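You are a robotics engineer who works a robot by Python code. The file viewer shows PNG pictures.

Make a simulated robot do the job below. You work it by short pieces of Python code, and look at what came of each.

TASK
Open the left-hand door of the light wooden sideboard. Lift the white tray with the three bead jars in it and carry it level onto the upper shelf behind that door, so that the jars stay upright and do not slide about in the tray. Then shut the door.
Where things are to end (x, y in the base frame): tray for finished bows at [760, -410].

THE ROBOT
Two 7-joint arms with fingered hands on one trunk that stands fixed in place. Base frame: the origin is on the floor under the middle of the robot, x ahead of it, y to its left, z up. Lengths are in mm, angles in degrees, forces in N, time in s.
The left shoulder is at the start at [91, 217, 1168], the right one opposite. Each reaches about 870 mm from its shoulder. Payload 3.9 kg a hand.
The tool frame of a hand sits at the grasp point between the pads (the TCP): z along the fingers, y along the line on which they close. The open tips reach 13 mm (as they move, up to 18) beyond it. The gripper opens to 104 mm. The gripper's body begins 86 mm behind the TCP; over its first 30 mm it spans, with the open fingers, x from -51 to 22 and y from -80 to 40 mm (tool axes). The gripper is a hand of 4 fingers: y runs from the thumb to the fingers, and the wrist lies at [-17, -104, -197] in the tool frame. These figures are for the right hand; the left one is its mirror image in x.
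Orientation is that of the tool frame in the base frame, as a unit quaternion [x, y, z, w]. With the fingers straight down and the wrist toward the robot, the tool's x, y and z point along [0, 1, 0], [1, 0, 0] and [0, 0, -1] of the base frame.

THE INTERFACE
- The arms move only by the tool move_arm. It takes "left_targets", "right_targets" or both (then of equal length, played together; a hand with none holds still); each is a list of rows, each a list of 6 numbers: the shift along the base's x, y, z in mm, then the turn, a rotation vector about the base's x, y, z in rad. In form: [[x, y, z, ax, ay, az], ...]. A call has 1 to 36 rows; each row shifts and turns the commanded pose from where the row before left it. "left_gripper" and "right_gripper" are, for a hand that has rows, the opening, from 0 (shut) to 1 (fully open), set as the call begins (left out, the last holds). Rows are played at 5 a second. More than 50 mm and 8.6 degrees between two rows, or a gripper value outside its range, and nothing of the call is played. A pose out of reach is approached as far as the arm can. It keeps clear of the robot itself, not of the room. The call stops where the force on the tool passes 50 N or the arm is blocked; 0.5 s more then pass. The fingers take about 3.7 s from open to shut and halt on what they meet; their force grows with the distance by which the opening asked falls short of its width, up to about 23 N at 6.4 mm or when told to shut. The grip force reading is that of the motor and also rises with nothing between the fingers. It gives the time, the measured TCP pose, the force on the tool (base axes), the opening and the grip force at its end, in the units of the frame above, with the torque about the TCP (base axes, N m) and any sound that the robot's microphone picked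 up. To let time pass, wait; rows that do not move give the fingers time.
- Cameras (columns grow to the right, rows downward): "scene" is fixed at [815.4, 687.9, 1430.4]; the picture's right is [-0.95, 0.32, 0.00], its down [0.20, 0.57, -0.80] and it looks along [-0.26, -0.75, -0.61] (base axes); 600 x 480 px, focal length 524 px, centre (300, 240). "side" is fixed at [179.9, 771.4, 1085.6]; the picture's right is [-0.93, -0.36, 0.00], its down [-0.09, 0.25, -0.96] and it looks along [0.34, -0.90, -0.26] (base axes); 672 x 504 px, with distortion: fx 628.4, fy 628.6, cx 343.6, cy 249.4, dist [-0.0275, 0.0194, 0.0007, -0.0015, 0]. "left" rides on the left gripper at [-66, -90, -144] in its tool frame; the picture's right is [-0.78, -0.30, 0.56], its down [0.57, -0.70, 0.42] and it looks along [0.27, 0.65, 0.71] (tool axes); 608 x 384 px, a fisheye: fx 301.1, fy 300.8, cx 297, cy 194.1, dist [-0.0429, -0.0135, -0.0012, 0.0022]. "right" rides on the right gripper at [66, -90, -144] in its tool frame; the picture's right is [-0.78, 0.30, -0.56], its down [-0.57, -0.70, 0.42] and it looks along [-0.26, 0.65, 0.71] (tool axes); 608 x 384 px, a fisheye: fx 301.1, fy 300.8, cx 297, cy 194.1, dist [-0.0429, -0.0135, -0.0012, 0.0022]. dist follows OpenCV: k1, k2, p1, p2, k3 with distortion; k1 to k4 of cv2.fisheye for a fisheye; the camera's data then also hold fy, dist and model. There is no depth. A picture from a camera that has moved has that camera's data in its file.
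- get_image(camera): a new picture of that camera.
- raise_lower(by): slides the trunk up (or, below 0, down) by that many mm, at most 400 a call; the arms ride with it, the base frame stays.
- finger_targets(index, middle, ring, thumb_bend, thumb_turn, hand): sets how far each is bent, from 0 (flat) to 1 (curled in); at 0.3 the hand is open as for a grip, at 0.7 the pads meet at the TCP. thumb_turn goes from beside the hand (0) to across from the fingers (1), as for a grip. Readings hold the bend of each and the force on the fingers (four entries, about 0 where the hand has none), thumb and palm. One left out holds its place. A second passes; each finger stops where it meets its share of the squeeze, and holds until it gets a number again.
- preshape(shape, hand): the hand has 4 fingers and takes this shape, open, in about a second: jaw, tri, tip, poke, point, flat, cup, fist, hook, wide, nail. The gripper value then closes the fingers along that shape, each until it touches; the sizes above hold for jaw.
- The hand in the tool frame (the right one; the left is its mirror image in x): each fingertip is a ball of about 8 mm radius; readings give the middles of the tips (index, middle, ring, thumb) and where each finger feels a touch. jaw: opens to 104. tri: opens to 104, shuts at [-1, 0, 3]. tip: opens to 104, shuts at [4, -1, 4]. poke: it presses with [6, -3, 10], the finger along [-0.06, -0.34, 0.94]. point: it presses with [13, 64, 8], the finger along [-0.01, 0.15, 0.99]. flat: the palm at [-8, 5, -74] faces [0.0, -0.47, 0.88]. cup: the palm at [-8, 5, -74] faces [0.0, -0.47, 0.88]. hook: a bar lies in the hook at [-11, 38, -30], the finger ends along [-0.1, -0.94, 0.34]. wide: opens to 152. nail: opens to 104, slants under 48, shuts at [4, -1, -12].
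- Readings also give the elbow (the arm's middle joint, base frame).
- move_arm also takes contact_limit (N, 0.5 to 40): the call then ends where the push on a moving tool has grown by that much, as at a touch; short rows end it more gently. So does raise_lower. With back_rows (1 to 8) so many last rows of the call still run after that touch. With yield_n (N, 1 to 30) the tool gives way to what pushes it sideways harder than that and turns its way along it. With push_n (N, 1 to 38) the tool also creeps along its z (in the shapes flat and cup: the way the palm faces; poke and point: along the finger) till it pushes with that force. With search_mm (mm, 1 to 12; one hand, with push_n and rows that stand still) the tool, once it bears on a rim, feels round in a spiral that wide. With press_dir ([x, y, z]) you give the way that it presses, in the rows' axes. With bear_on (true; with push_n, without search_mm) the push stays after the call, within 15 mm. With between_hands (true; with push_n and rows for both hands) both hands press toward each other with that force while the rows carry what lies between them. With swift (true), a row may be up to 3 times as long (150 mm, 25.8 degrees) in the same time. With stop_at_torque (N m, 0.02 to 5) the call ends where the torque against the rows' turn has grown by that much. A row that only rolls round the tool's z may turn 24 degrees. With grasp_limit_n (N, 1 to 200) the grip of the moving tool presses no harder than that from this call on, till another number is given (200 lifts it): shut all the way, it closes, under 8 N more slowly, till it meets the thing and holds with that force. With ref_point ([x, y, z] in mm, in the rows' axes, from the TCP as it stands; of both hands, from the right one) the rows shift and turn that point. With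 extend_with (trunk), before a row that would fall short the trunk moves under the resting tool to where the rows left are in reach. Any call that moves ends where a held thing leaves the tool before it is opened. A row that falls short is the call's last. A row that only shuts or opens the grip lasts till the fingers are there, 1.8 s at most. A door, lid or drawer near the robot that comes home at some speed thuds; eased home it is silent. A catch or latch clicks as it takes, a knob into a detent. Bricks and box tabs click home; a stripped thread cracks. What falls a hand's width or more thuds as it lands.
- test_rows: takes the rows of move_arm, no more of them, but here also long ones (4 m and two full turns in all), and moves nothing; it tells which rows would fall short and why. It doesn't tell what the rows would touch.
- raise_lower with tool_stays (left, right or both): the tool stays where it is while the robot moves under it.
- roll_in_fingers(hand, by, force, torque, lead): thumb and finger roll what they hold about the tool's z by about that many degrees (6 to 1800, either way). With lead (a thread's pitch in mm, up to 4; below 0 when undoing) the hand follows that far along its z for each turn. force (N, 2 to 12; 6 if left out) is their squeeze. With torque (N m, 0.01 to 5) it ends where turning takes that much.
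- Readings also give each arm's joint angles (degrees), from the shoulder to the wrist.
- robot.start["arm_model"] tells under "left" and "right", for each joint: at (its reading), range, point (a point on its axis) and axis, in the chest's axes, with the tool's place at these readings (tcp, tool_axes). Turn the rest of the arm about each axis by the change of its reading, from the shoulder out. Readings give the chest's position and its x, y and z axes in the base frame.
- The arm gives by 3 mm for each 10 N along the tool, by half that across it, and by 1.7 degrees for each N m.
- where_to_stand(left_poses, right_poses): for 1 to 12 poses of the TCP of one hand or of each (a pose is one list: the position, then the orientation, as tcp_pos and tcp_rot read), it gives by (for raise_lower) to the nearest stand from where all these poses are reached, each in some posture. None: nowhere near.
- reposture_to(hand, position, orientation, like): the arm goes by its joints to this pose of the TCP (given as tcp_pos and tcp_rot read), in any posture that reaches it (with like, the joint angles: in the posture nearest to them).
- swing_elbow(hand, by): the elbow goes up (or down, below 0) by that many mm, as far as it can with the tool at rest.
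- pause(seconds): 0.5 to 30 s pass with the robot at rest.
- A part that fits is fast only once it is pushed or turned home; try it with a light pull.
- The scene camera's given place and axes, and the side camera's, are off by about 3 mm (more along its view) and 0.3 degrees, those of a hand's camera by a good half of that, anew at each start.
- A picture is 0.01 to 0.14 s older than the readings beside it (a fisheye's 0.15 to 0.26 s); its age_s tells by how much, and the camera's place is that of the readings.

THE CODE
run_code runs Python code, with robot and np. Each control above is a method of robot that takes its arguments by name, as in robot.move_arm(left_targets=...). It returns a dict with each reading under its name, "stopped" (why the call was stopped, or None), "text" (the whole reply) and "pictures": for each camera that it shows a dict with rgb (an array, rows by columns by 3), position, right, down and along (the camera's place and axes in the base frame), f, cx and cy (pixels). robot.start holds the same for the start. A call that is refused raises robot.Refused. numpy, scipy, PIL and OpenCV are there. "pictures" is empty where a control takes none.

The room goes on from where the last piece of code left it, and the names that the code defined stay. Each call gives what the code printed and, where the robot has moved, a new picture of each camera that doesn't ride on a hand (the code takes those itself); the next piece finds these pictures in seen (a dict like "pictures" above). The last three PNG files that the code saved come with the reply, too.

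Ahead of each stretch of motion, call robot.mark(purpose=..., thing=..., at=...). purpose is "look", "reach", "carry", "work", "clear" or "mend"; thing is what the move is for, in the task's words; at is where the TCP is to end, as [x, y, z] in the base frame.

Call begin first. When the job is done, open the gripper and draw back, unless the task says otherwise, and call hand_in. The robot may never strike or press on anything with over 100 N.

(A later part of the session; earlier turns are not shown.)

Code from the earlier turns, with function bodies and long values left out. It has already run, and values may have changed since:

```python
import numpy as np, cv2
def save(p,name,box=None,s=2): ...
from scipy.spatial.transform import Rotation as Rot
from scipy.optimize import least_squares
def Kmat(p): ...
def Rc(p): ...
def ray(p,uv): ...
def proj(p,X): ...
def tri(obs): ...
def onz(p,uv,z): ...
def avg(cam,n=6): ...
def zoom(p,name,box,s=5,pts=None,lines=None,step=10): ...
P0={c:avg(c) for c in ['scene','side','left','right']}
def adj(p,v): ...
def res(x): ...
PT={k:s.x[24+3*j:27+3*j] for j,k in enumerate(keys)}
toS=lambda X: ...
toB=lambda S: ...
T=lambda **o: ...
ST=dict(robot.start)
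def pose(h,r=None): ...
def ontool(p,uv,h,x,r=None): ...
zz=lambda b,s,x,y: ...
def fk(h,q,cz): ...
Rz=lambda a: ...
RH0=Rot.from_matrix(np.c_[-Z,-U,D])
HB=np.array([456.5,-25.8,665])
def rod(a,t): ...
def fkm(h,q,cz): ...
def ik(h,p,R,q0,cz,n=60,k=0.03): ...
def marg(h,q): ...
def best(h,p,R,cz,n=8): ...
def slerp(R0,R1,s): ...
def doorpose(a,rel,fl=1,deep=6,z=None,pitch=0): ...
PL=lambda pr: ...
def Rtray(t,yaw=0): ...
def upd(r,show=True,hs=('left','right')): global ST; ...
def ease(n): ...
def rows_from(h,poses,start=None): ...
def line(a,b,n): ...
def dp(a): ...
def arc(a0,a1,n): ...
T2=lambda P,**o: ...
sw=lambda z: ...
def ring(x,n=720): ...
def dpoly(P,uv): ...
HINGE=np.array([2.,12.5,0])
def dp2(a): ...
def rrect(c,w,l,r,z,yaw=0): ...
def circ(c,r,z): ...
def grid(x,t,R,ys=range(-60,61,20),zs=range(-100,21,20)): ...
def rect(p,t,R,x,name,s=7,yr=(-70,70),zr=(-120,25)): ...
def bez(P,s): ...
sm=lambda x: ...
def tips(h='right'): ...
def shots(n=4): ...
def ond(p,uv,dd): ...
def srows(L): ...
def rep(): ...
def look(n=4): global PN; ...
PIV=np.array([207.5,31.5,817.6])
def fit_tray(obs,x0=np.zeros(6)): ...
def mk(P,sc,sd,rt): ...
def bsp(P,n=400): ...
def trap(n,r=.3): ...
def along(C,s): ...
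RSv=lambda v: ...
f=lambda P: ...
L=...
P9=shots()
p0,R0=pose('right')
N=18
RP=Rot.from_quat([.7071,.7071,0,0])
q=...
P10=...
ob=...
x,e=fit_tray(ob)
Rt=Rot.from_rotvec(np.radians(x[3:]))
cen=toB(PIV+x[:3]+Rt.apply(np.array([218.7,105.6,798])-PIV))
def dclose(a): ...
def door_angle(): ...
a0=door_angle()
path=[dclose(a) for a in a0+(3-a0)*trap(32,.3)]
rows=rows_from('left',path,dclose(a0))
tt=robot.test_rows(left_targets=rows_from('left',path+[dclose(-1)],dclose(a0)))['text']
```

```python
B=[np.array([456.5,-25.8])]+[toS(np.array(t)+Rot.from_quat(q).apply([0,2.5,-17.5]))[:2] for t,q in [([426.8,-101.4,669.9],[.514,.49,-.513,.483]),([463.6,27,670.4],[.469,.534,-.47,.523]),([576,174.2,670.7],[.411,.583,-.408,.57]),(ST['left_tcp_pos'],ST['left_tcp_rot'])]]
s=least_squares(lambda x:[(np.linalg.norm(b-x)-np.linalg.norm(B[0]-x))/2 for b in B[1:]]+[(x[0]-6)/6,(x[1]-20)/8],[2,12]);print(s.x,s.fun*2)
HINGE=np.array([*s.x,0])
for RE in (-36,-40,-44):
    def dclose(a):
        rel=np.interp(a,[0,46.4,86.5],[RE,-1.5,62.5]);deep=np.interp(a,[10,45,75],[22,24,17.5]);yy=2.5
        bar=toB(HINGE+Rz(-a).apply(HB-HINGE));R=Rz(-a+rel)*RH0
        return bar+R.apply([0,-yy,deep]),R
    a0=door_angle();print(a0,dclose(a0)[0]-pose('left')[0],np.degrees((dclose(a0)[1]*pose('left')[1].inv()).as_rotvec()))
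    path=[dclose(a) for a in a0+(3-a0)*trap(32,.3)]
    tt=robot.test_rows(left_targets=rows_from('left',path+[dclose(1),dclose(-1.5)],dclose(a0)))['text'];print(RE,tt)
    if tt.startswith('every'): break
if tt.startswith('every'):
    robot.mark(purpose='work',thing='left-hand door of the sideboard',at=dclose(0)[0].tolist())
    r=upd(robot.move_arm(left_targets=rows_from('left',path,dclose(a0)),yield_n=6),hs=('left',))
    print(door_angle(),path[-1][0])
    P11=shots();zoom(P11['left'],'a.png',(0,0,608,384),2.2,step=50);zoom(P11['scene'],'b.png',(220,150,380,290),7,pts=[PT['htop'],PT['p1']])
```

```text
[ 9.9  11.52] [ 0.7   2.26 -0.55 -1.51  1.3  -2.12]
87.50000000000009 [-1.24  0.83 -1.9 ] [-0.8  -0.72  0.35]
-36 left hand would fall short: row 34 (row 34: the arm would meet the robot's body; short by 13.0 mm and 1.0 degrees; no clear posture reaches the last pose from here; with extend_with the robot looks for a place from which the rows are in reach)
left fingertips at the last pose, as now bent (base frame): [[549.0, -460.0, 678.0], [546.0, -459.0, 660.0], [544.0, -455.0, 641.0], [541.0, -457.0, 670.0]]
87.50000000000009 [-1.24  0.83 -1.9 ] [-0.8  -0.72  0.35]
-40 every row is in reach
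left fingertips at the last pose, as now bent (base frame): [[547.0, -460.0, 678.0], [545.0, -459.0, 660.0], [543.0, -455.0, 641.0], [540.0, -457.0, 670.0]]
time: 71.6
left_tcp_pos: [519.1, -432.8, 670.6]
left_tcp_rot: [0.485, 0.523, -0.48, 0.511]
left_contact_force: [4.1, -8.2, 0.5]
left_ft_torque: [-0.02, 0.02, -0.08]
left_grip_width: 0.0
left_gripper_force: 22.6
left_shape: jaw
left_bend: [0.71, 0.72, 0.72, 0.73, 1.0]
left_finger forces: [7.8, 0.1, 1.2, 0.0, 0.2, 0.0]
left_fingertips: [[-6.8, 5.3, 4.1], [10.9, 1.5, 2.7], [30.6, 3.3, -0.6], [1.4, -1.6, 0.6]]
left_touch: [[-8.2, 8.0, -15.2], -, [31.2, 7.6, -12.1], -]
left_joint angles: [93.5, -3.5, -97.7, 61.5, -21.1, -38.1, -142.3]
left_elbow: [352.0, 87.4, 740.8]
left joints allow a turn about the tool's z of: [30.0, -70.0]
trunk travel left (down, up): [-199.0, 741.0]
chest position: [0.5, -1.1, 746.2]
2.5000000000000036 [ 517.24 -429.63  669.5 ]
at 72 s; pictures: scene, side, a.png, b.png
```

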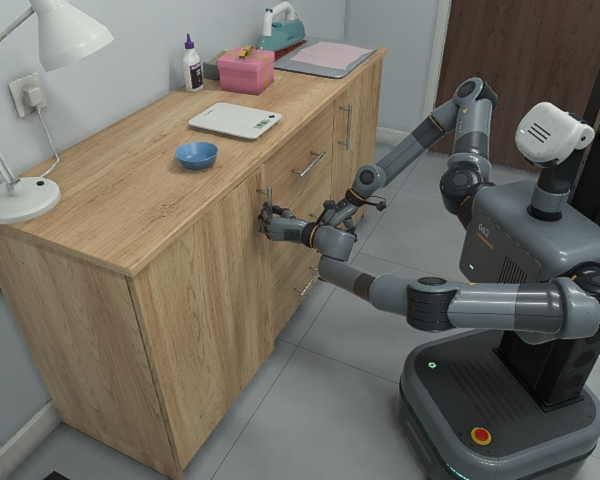

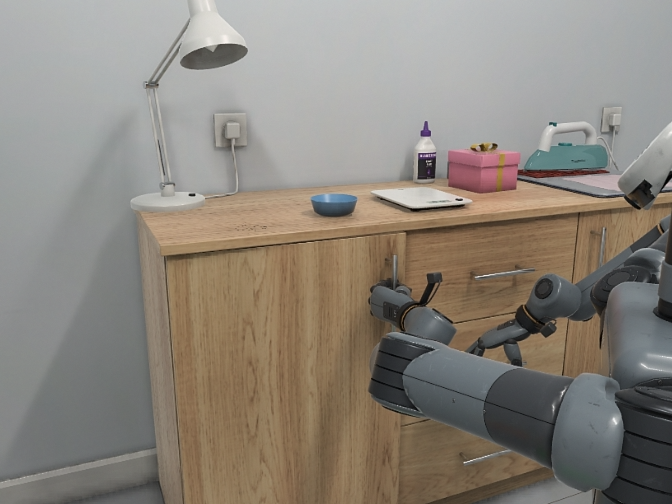

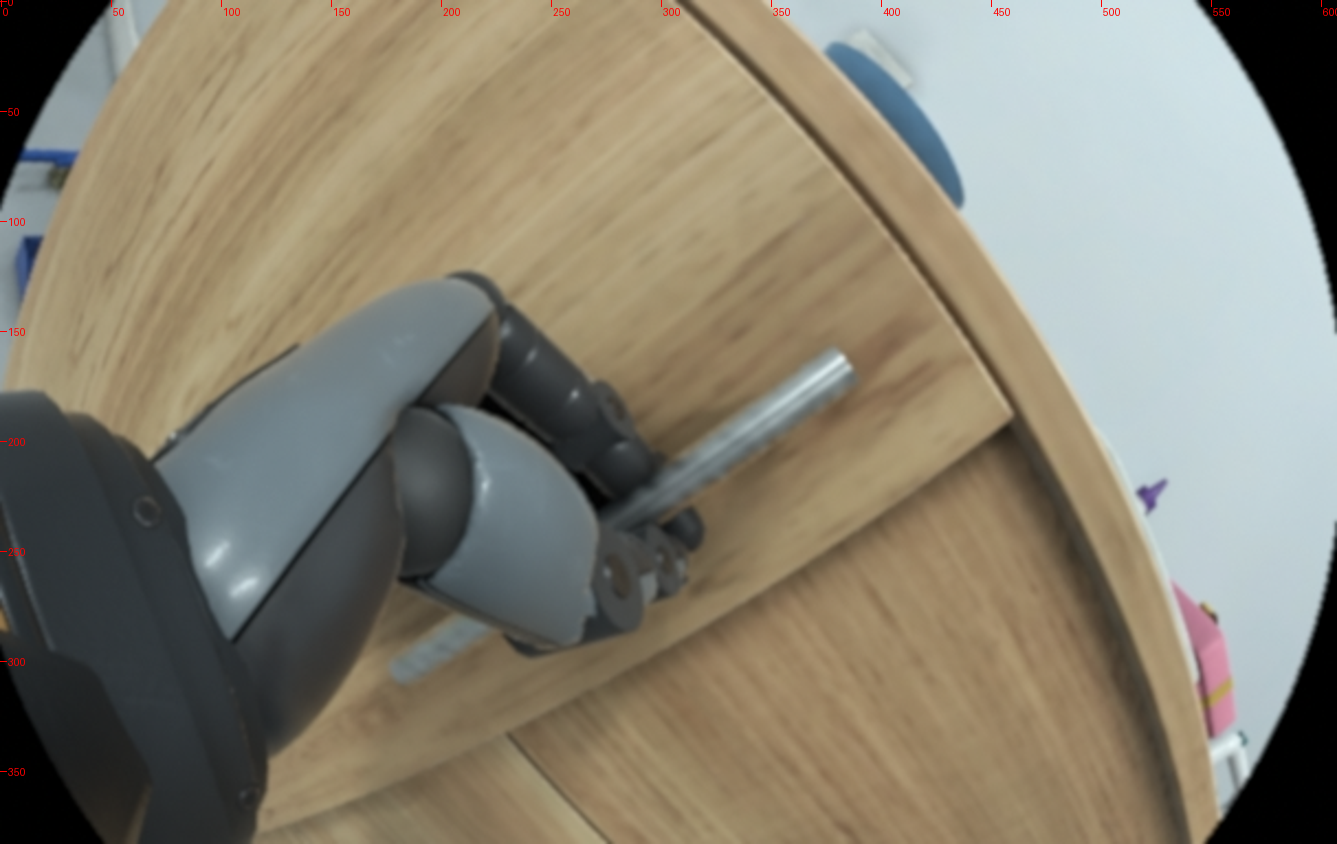

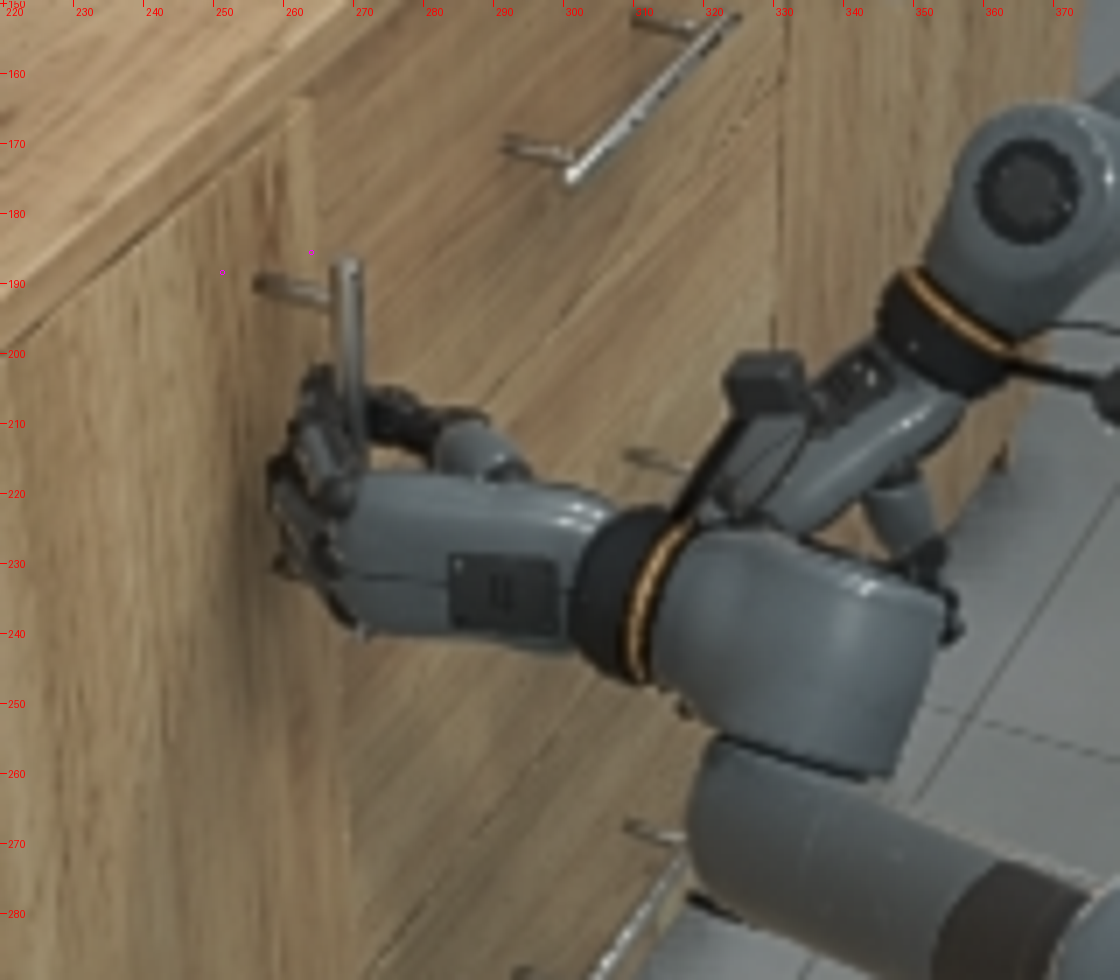

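```python
dd=np.diff(np.r_[0,ease(9)])*20
r=upd(robot.move_arm(left_targets=srows([(0.08*d,d,0) for d in dd]+[(0,0,0)]*2),contact_limit=15),hs=('left',))
P12=shots();zoom(P12['left'],'a.png',(0,0,608,384),2.2,step=50);zoom(P12['scene'],'b.png',(220,150,380,290),7,pts=[PT['htop'],PT['p1']])
t,R=pose('left');print(toS(t),R.inv().apply(toB(HB)-t))
```

```text
time: 74.0
left_tcp_pos: [530.0, -445.2, 670.9]
left_tcp_rot: [0.485, 0.523, -0.48, 0.511]
left_contact_force: [-2.5, 0.1, 0.1]
left_mean force: [-2.43, -0.57, -0.01]
left_ft_torque: [0.0, 0.02, 0.02]
left_grip_width: 0.0
left_gripper_force: 22.5
left_shape: jaw
left_bend: [0.71, 0.72, 0.72, 0.72, 1.0]
left_finger forces: [3.2, 0.1, 0.0, 0.0, 1.9, 0.0]
left_fingertips: [[-6.8, 5.3, 4.1], [10.9, 1.5, 2.7], [29.9, 1.9, -1.3], [1.4, -1.6, 0.6]]
left_touch: [[-7.3, 8.2, -16.1], -, -, [-0.3, -3.4, -19.0]]
left_joint angles: [93.6, -7.3, -97.7, 54.0, -22.1, -34.4, -140.4]
left_elbow: [342.5, 71.0, 735.8]
left joints allow a turn about the tool's z of: [10.0, -60.0]
trunk travel left (down, up): [-199.0, 741.0]
chest position: [-0.9, -0.7, 745.9]
heard: click
[472.05 -13.98 670.9 ] [  1.7    4.04 -19.08]
at 74 s; pictures: scene, side, a.png, b.png
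```

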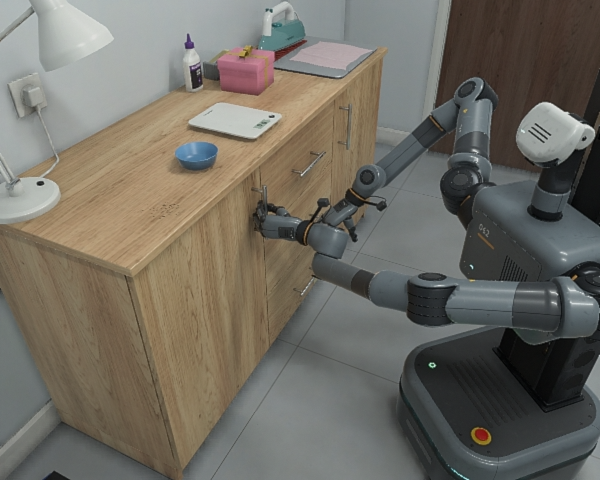

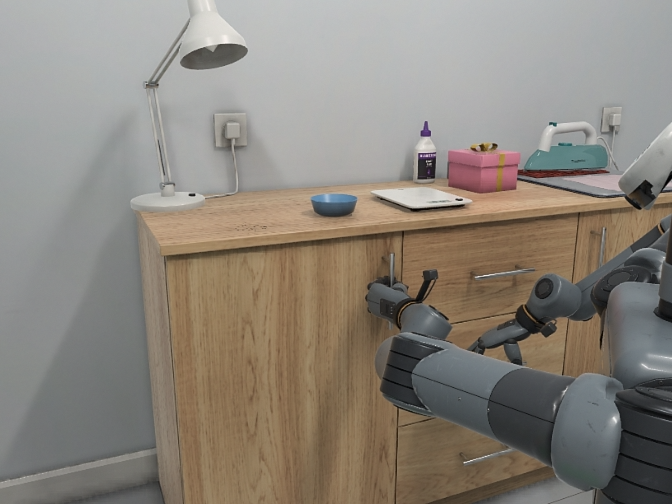

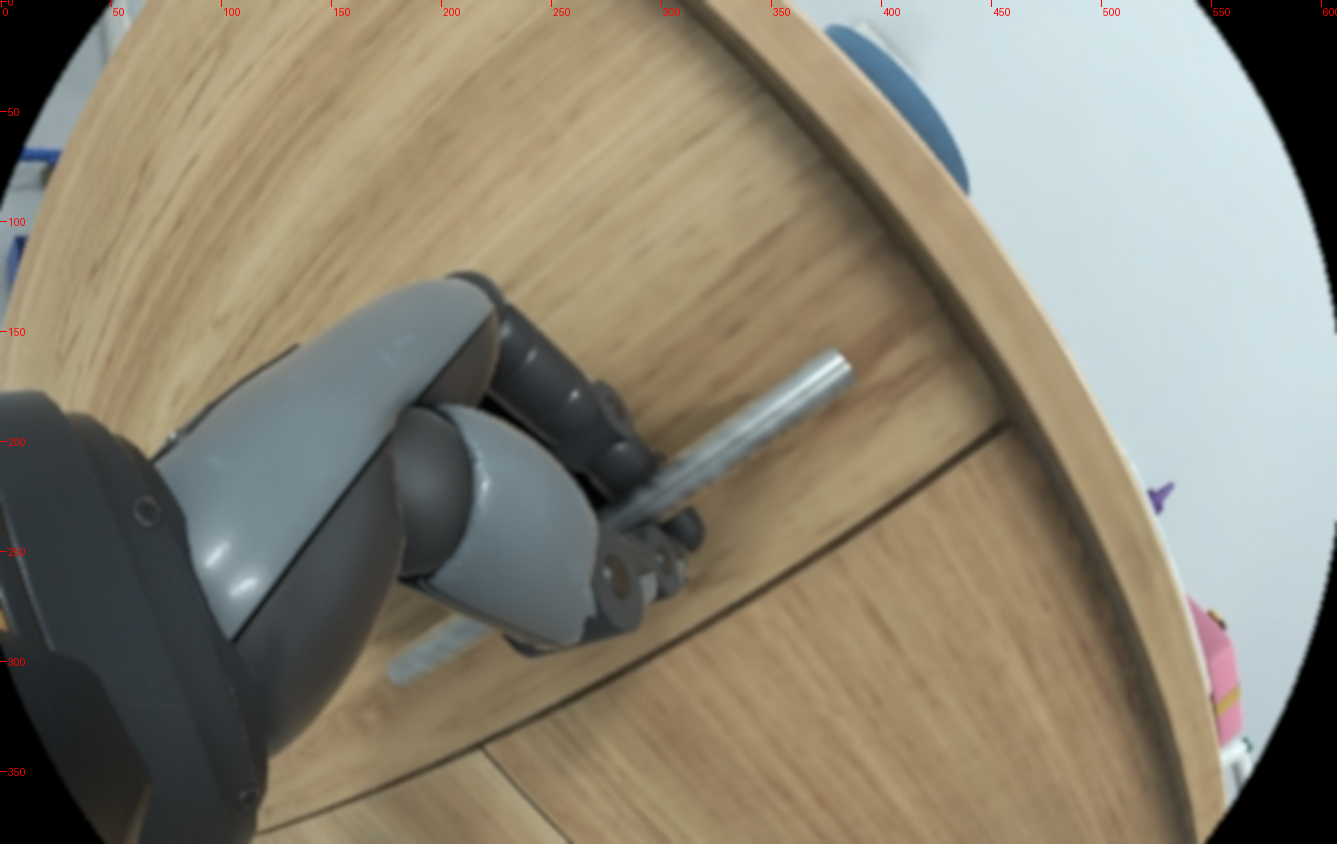

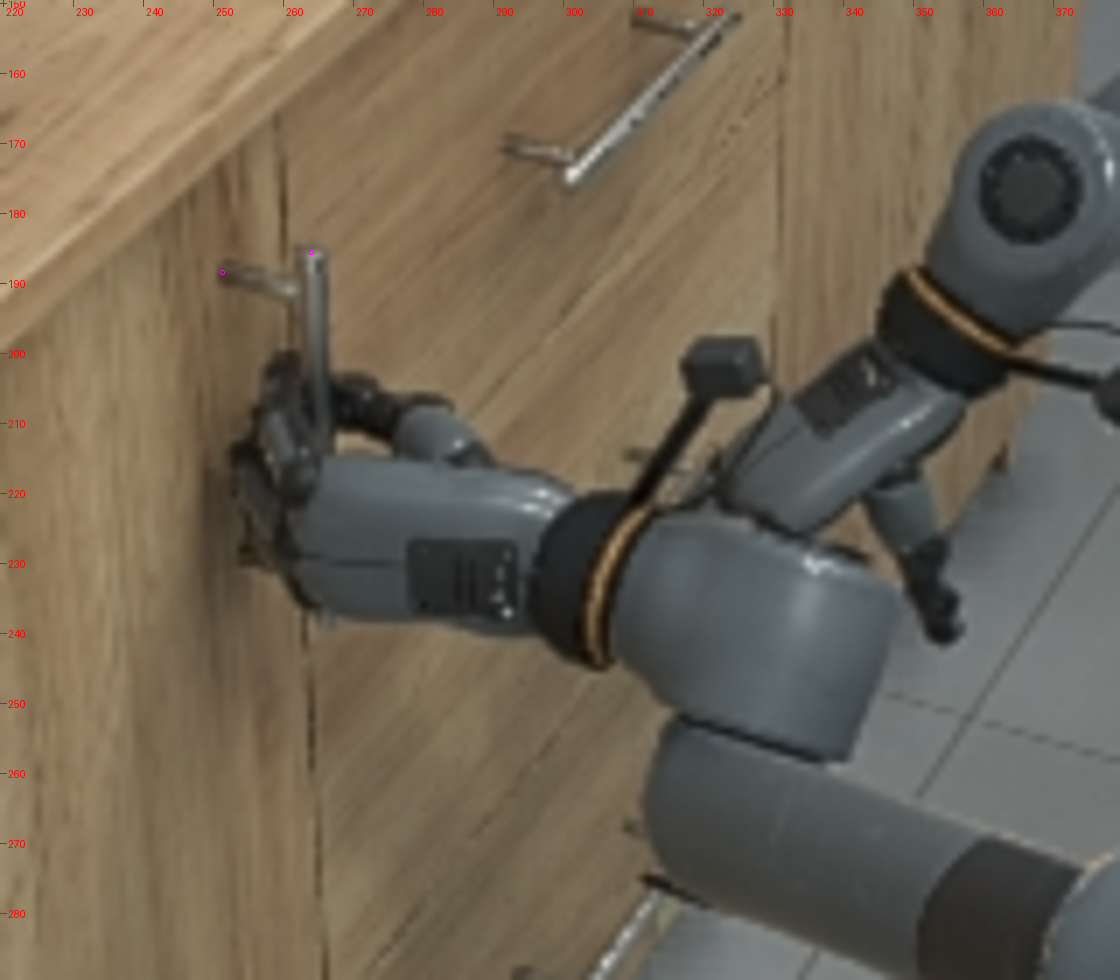

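```python
t,R=pose('left');back=R.apply([0,0,-1]);back[2]=0
st=[0,1,2,3,4,6,10,15,20,22,22,22,20,17,13,9,5,2]
rows=[[float(v) for v in back*s_]+[0,0,0] for s_ in st]
tt=robot.test_rows(left_targets=rows)['text'];print(tt)
if tt.startswith('every'):
    robot.mark(purpose='clear',thing='left-hand door of the sideboard',at=(t+back*sum(st)).tolist())
    r=upd(robot.move_arm(left_targets=rows,left_gripper=1.0))
    P13=shots();zoom(P13['left'],'a.png',(0,0,608,384),2.2,step=50);zoom(P13['scene'],'b.png',(140,120,380,290),5,pts=[PT['htop'],PT['p1'],PT['hbot'],toB([385.6,114.3,835.7])])
```

```text
every row is in reach
left fingertips at the last pose, as now bent (base frame): [[523.0, -256.0, 678.0], [520.0, -255.0, 660.0], [520.0, -251.0, 641.0], [516.0, -253.0, 670.0]]
time: 77.4
left_tcp_pos: [500.8, -441.4, 667.4]
left_tcp_rot: [0.489, 0.53, -0.476, 0.504]
left_contact_force: [-8.7, 7.8, 1.9]
left_ft_torque: [0.05, -0.01, 0.45]
left_grip_width: 93.7
left_gripper_force: 0.0
left_shape: jaw
left_bend: [0.32, 0.3, 0.35, 0.35, 0.98]
left_finger forces: [0.0, 11.0, 0.1, 0.1, 0.1, 0.0]
left_fingertips: [[-12.9, 57.6, 3.3], [10.6, 60.3, 2.6], [33.1, 53.5, 0.0], [-0.2, -54.7, 2.1]]
left_touch: [-, [6.9, 63.4, 12.3], -, -]
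left_joint angles: [94.4, -5.0, -98.1, 63.0, -17.5, -40.1, -145.1]
left_elbow: [346.5, 81.1, 742.8]
right_tcp_pos: [309.4, -460.8, 479.7]
right_tcp_rot: [0.708, 0.707, 0.0, 0.001]
right_contact_force: [0.2, -0.1, -0.5]
right_ft_torque: [0.0, 0.0, 0.0]
right_grip_width: 103.0
right_gripper_force: 0.1
right_shape: jaw
right_bend: [0.31, 0.3, 0.3, 0.29, 0.98]
right_finger forces: [0.1, 0.0, 0.0, 0.0, 0.1, 0.0]
right_fingertips: [[11.5, 57.3, 3.2], [-11.3, 59.5, 3.9], [-34.7, 59.3, -0.1], [-0.1, -61.0, 1.1]]
right_joint angles: [62.6, 146.6, -116.0, 130.2, -40.5, 11.0, 125.5]
right_elbow: [-62.8, -429.8, 889.3]
left joints allow a turn about the tool's z of: [30.0, -70.0]
trunk travel left (down, up): [-199.0, 741.0]
chest position: [-0.9, 0.6, 745.7]
stops so far: 1, the hardest at 51 N
stopped in row 1 (left hand): the force on the tool passed its limit at 51 N (the readings are from after the stop); the commanded pose is now the measured one
at 77 s; hardest force stop 51 N; pictures: scene, side, a.png, b.png
```

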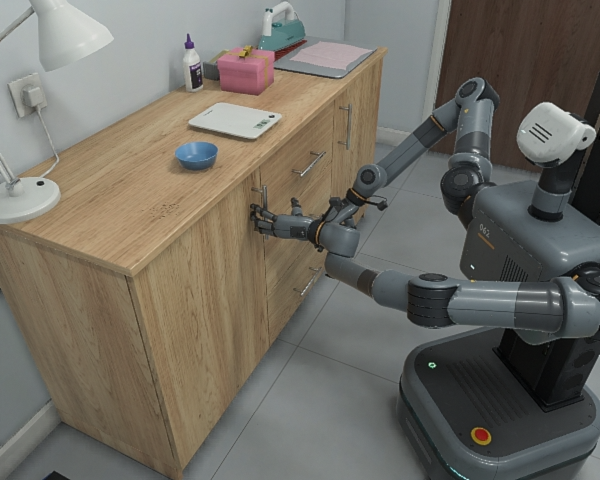

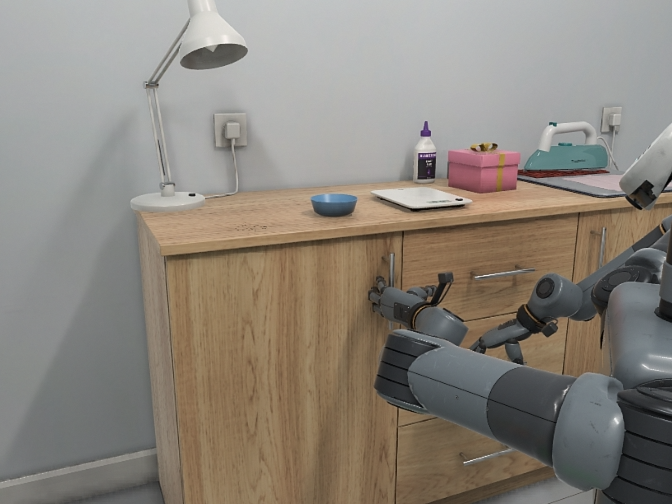

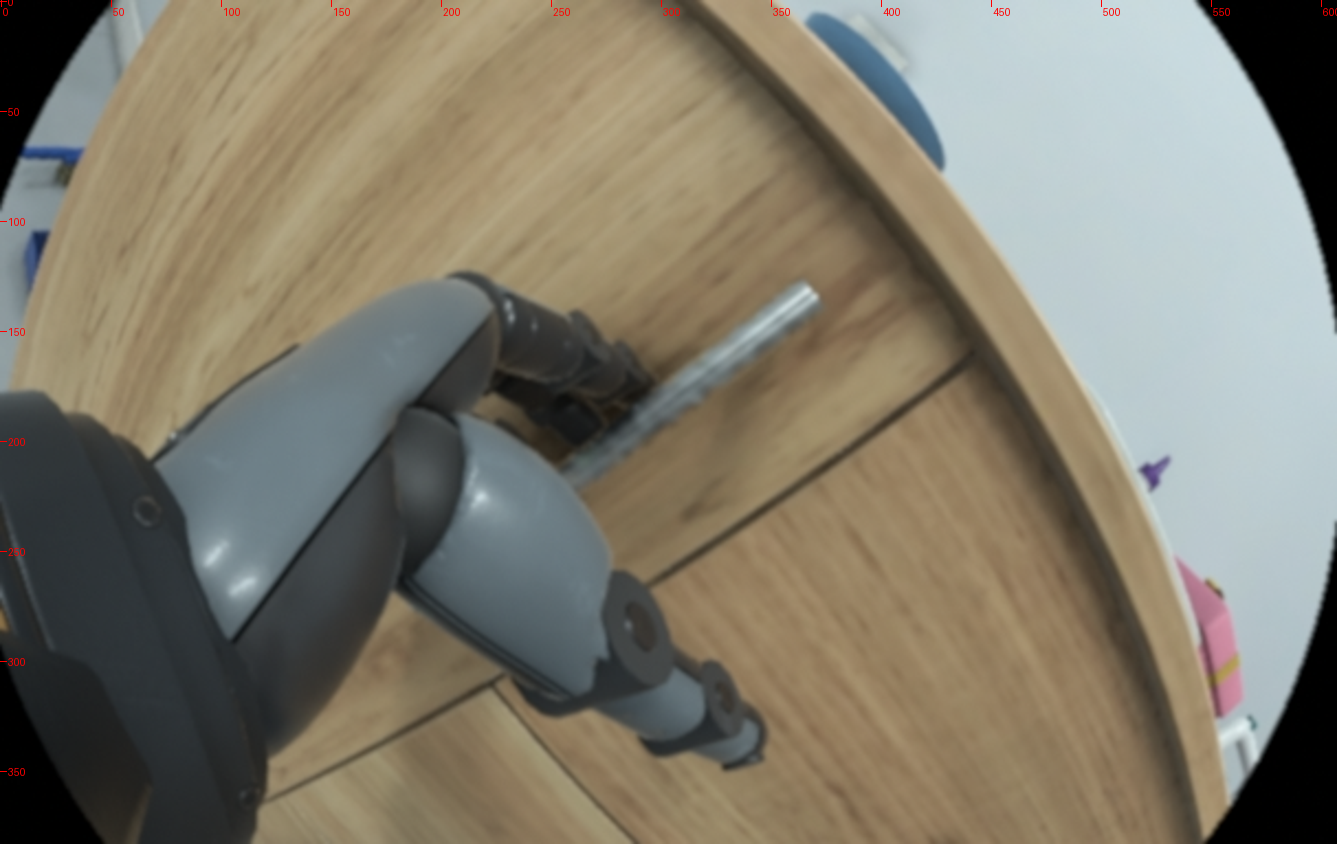

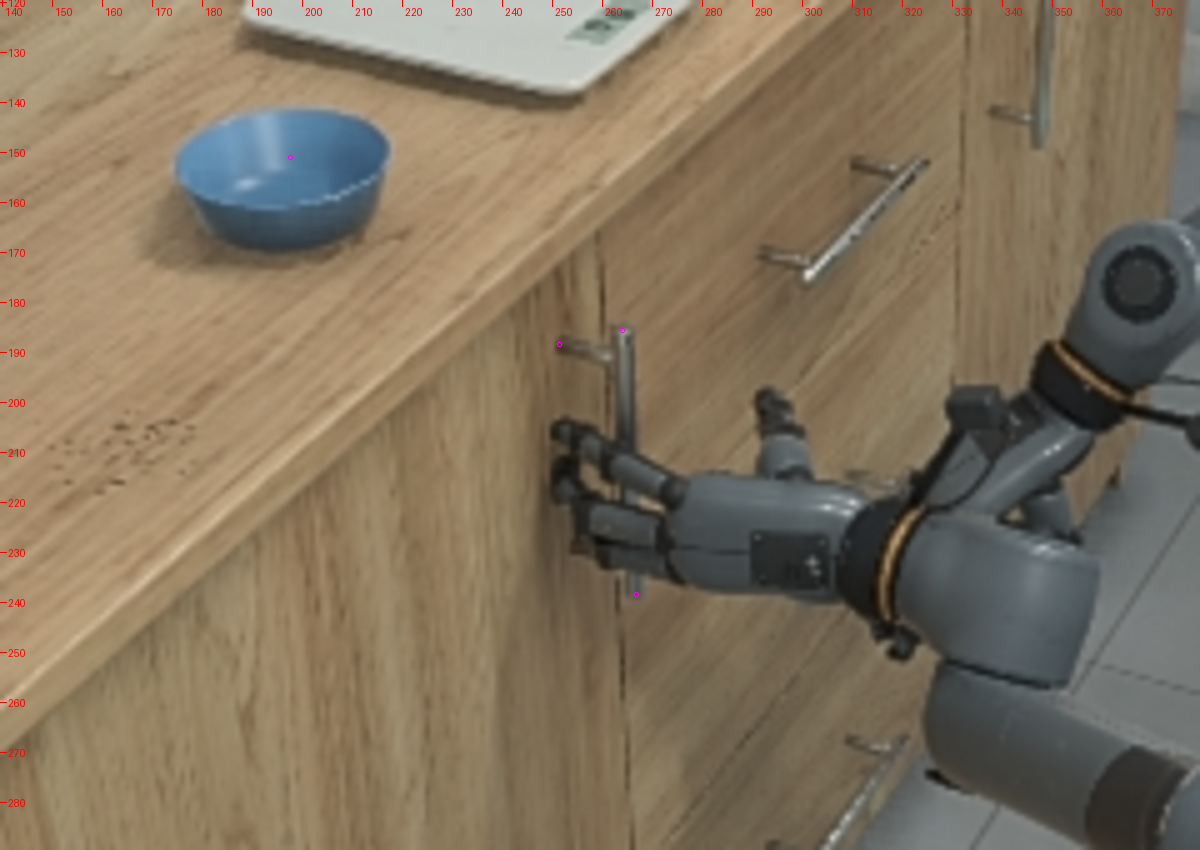

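```python
t,R=pose('left');print('bar in tool',R.inv().apply(toB(HB)-t))
back=R.apply([0,0.05,-1]);back[2]=0
st=[5,8,12,17,22,24,24,22,18,13,8,3]
rows=[[float(v) for v in back*s_]+[0,0,0] for s_ in st]
tt=robot.test_rows(left_targets=rows)['text'];print(tt)
if tt.startswith('every'):
    robot.mark(purpose='clear',thing='left-hand door of the sideboard',at=(t+back*sum(st)).tolist())
    r=upd(robot.move_arm(left_targets=rows),hs=('left',));print(toS(tips('left')))
    P14=shots();zoom(P14['left'],'a.png',(0,0,608,384),2.2,step=50);zoom(P14['scene'],'b.png',(140,120,380,290),5,pts=[PT['htop'],PT['p1'],PT['hbot'],toB([385.6,114.3,835.7])])
    d=np.abs(P14['scene']['rgb'].astype(int)-P0['scene']['rgb']).clip(0,63)*4;save(d.astype(np.uint8),'c.png')
```

```text
bar in tool [ -1.96  32.87 -13.38]
every row is in reach
left fingertips at the last pose, as now bent (base frame): [[558.0, -265.0, 678.0], [559.0, -264.0, 655.0], [553.0, -261.0, 632.0], [445.0, -271.0, 667.0]]
time: 80.1
left_tcp_pos: [498.9, -265.0, 667.0]
left_tcp_rot: [0.491, 0.527, -0.48, 0.501]
left_contact_force: [-0.2, 0.1, 0.4]
left_ft_torque: [0.01, 0.02, 0.0]
left_grip_width: 90.9
left_gripper_force: 0.0
left_shape: jaw
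left_bend: [0.35, 0.35, 0.35, 0.35, 0.98]
left_finger forces: [0.1, 0.0, 0.1, 0.0, 0.1, 0.0]
left_fingertips: [[-12.0, 53.2, 4.3], [11.2, 53.7, 3.8], [33.1, 53.5, 0.0], [-0.2, -54.7, 2.1]]
left_joint angles: [89.8, 29.7, -100.9, 102.1, -29.0, -46.1, -142.9]
left_elbow: [379.6, 248.3, 771.8]
left joints allow a turn about the tool's z of: [140.0, -80.0]
trunk travel left (down, up): [-199.0, 741.0]
chest position: [-0.4, 0.1, 745.7]
stops so far: 1, the hardest at 51 N
[[ 330.33 -124.83  678.09]
 [ 329.29 -125.74  654.92]
 [ 326.61 -129.53  633.18]
 [ 409.48 -198.44  667.88]]
at 80 s; pictures: scene, side, a.png, b.png, c.png
```

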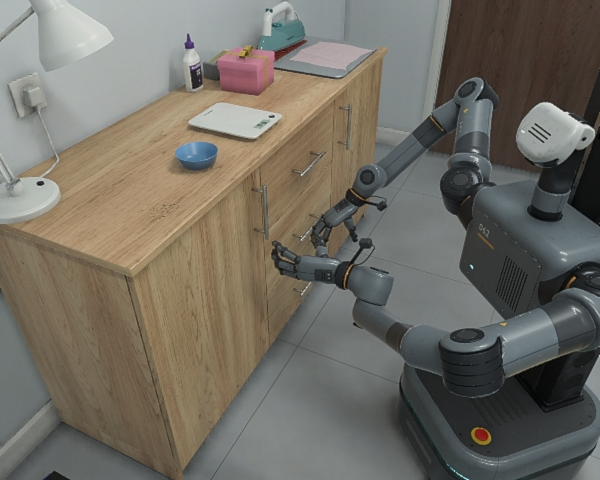

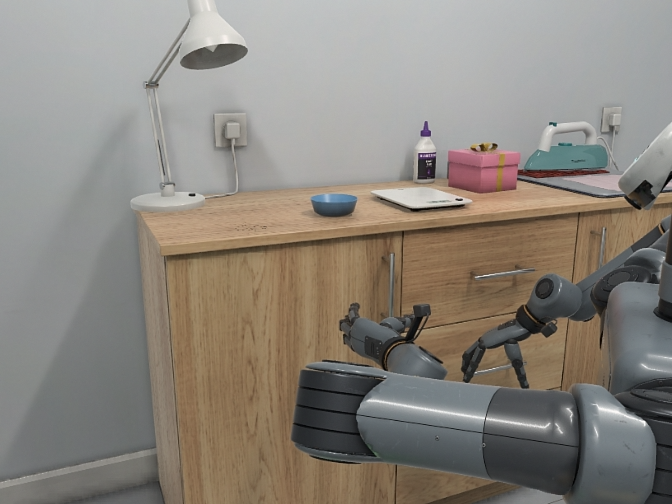

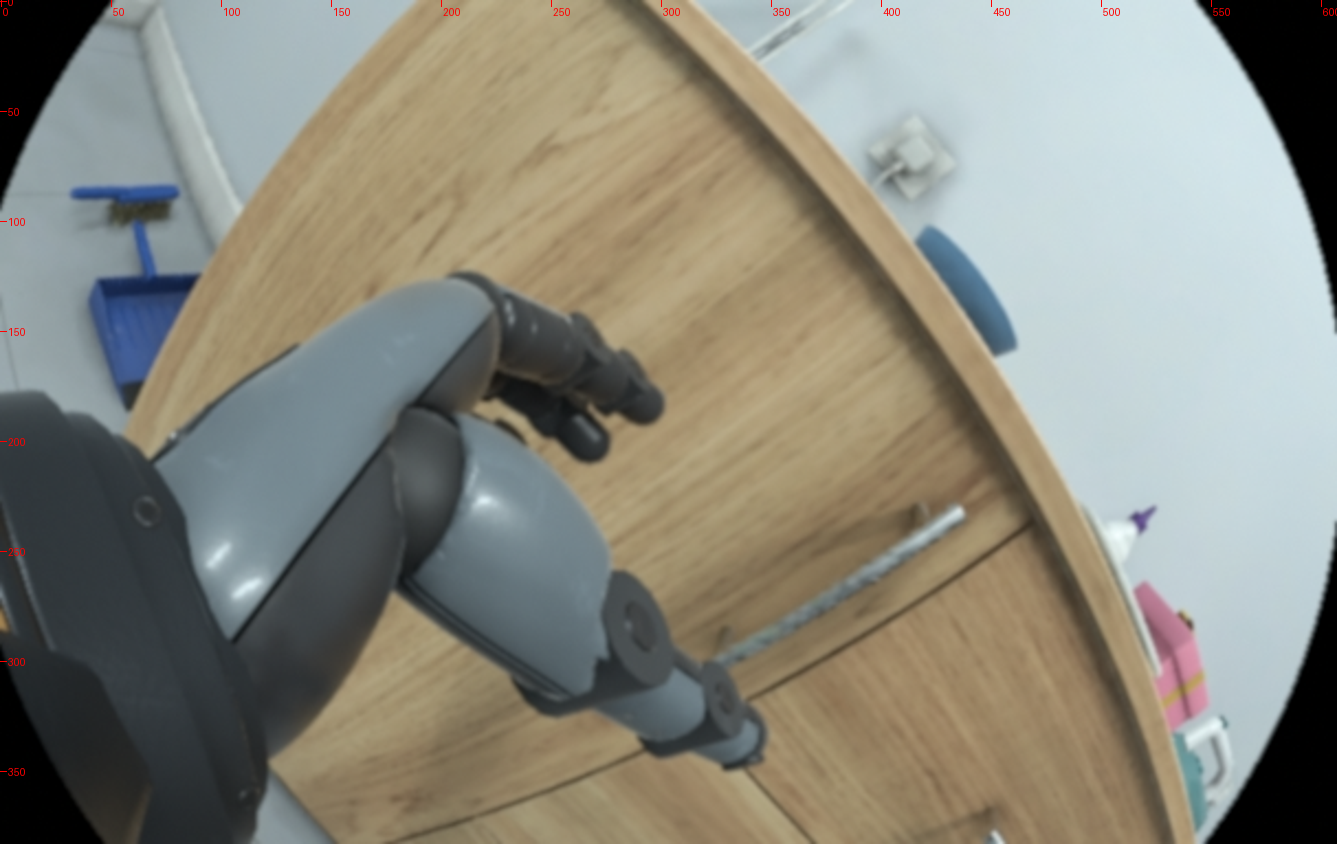

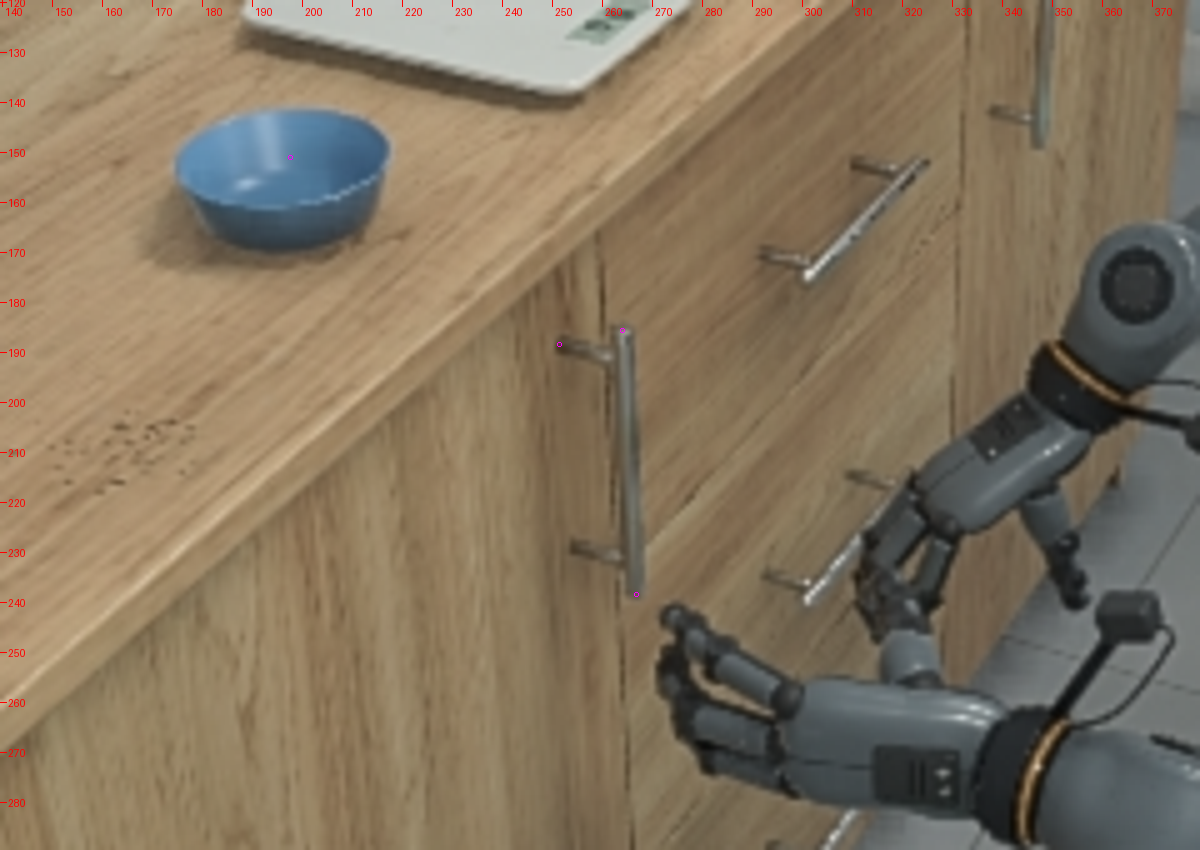

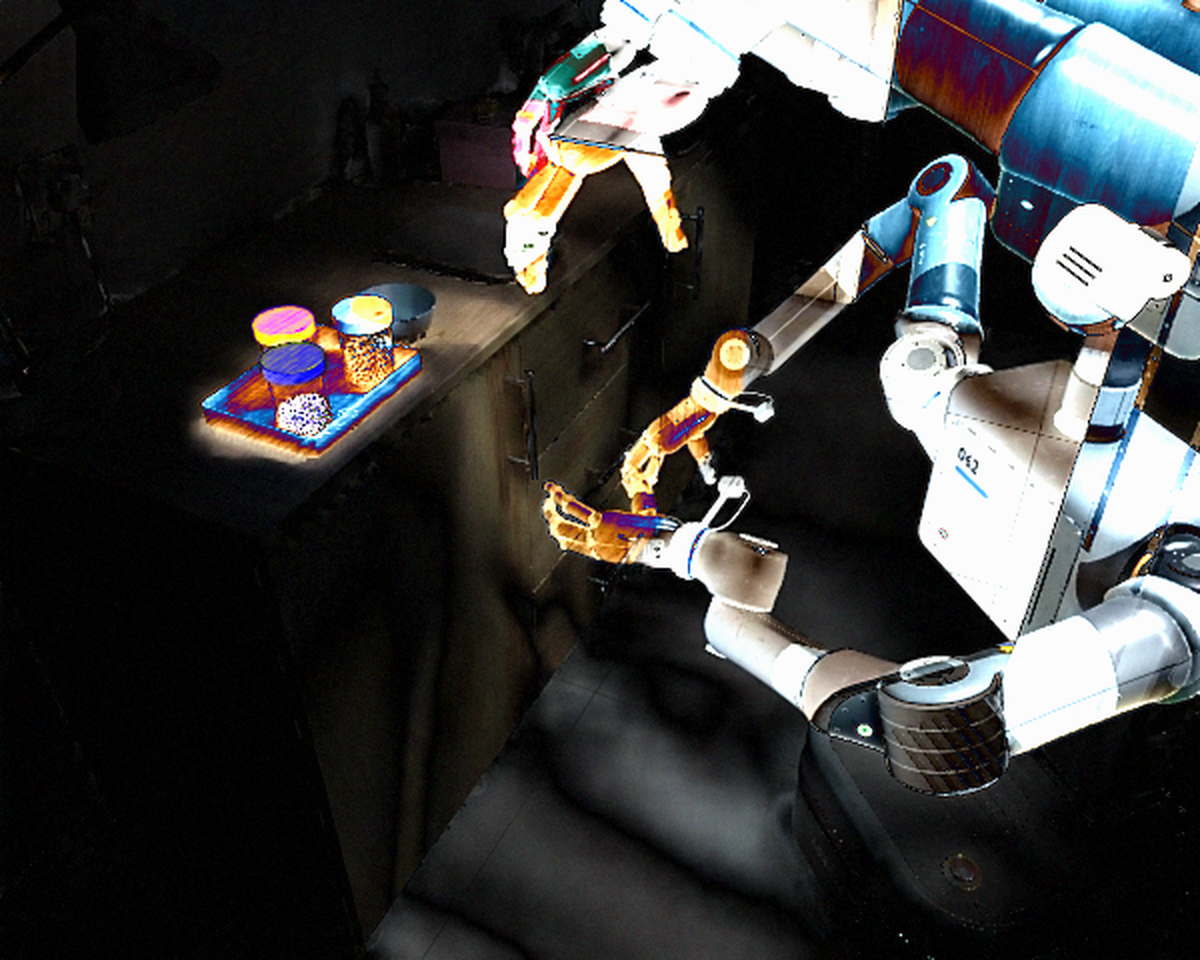

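Request:
hand_in()

```text
Handed in.
```

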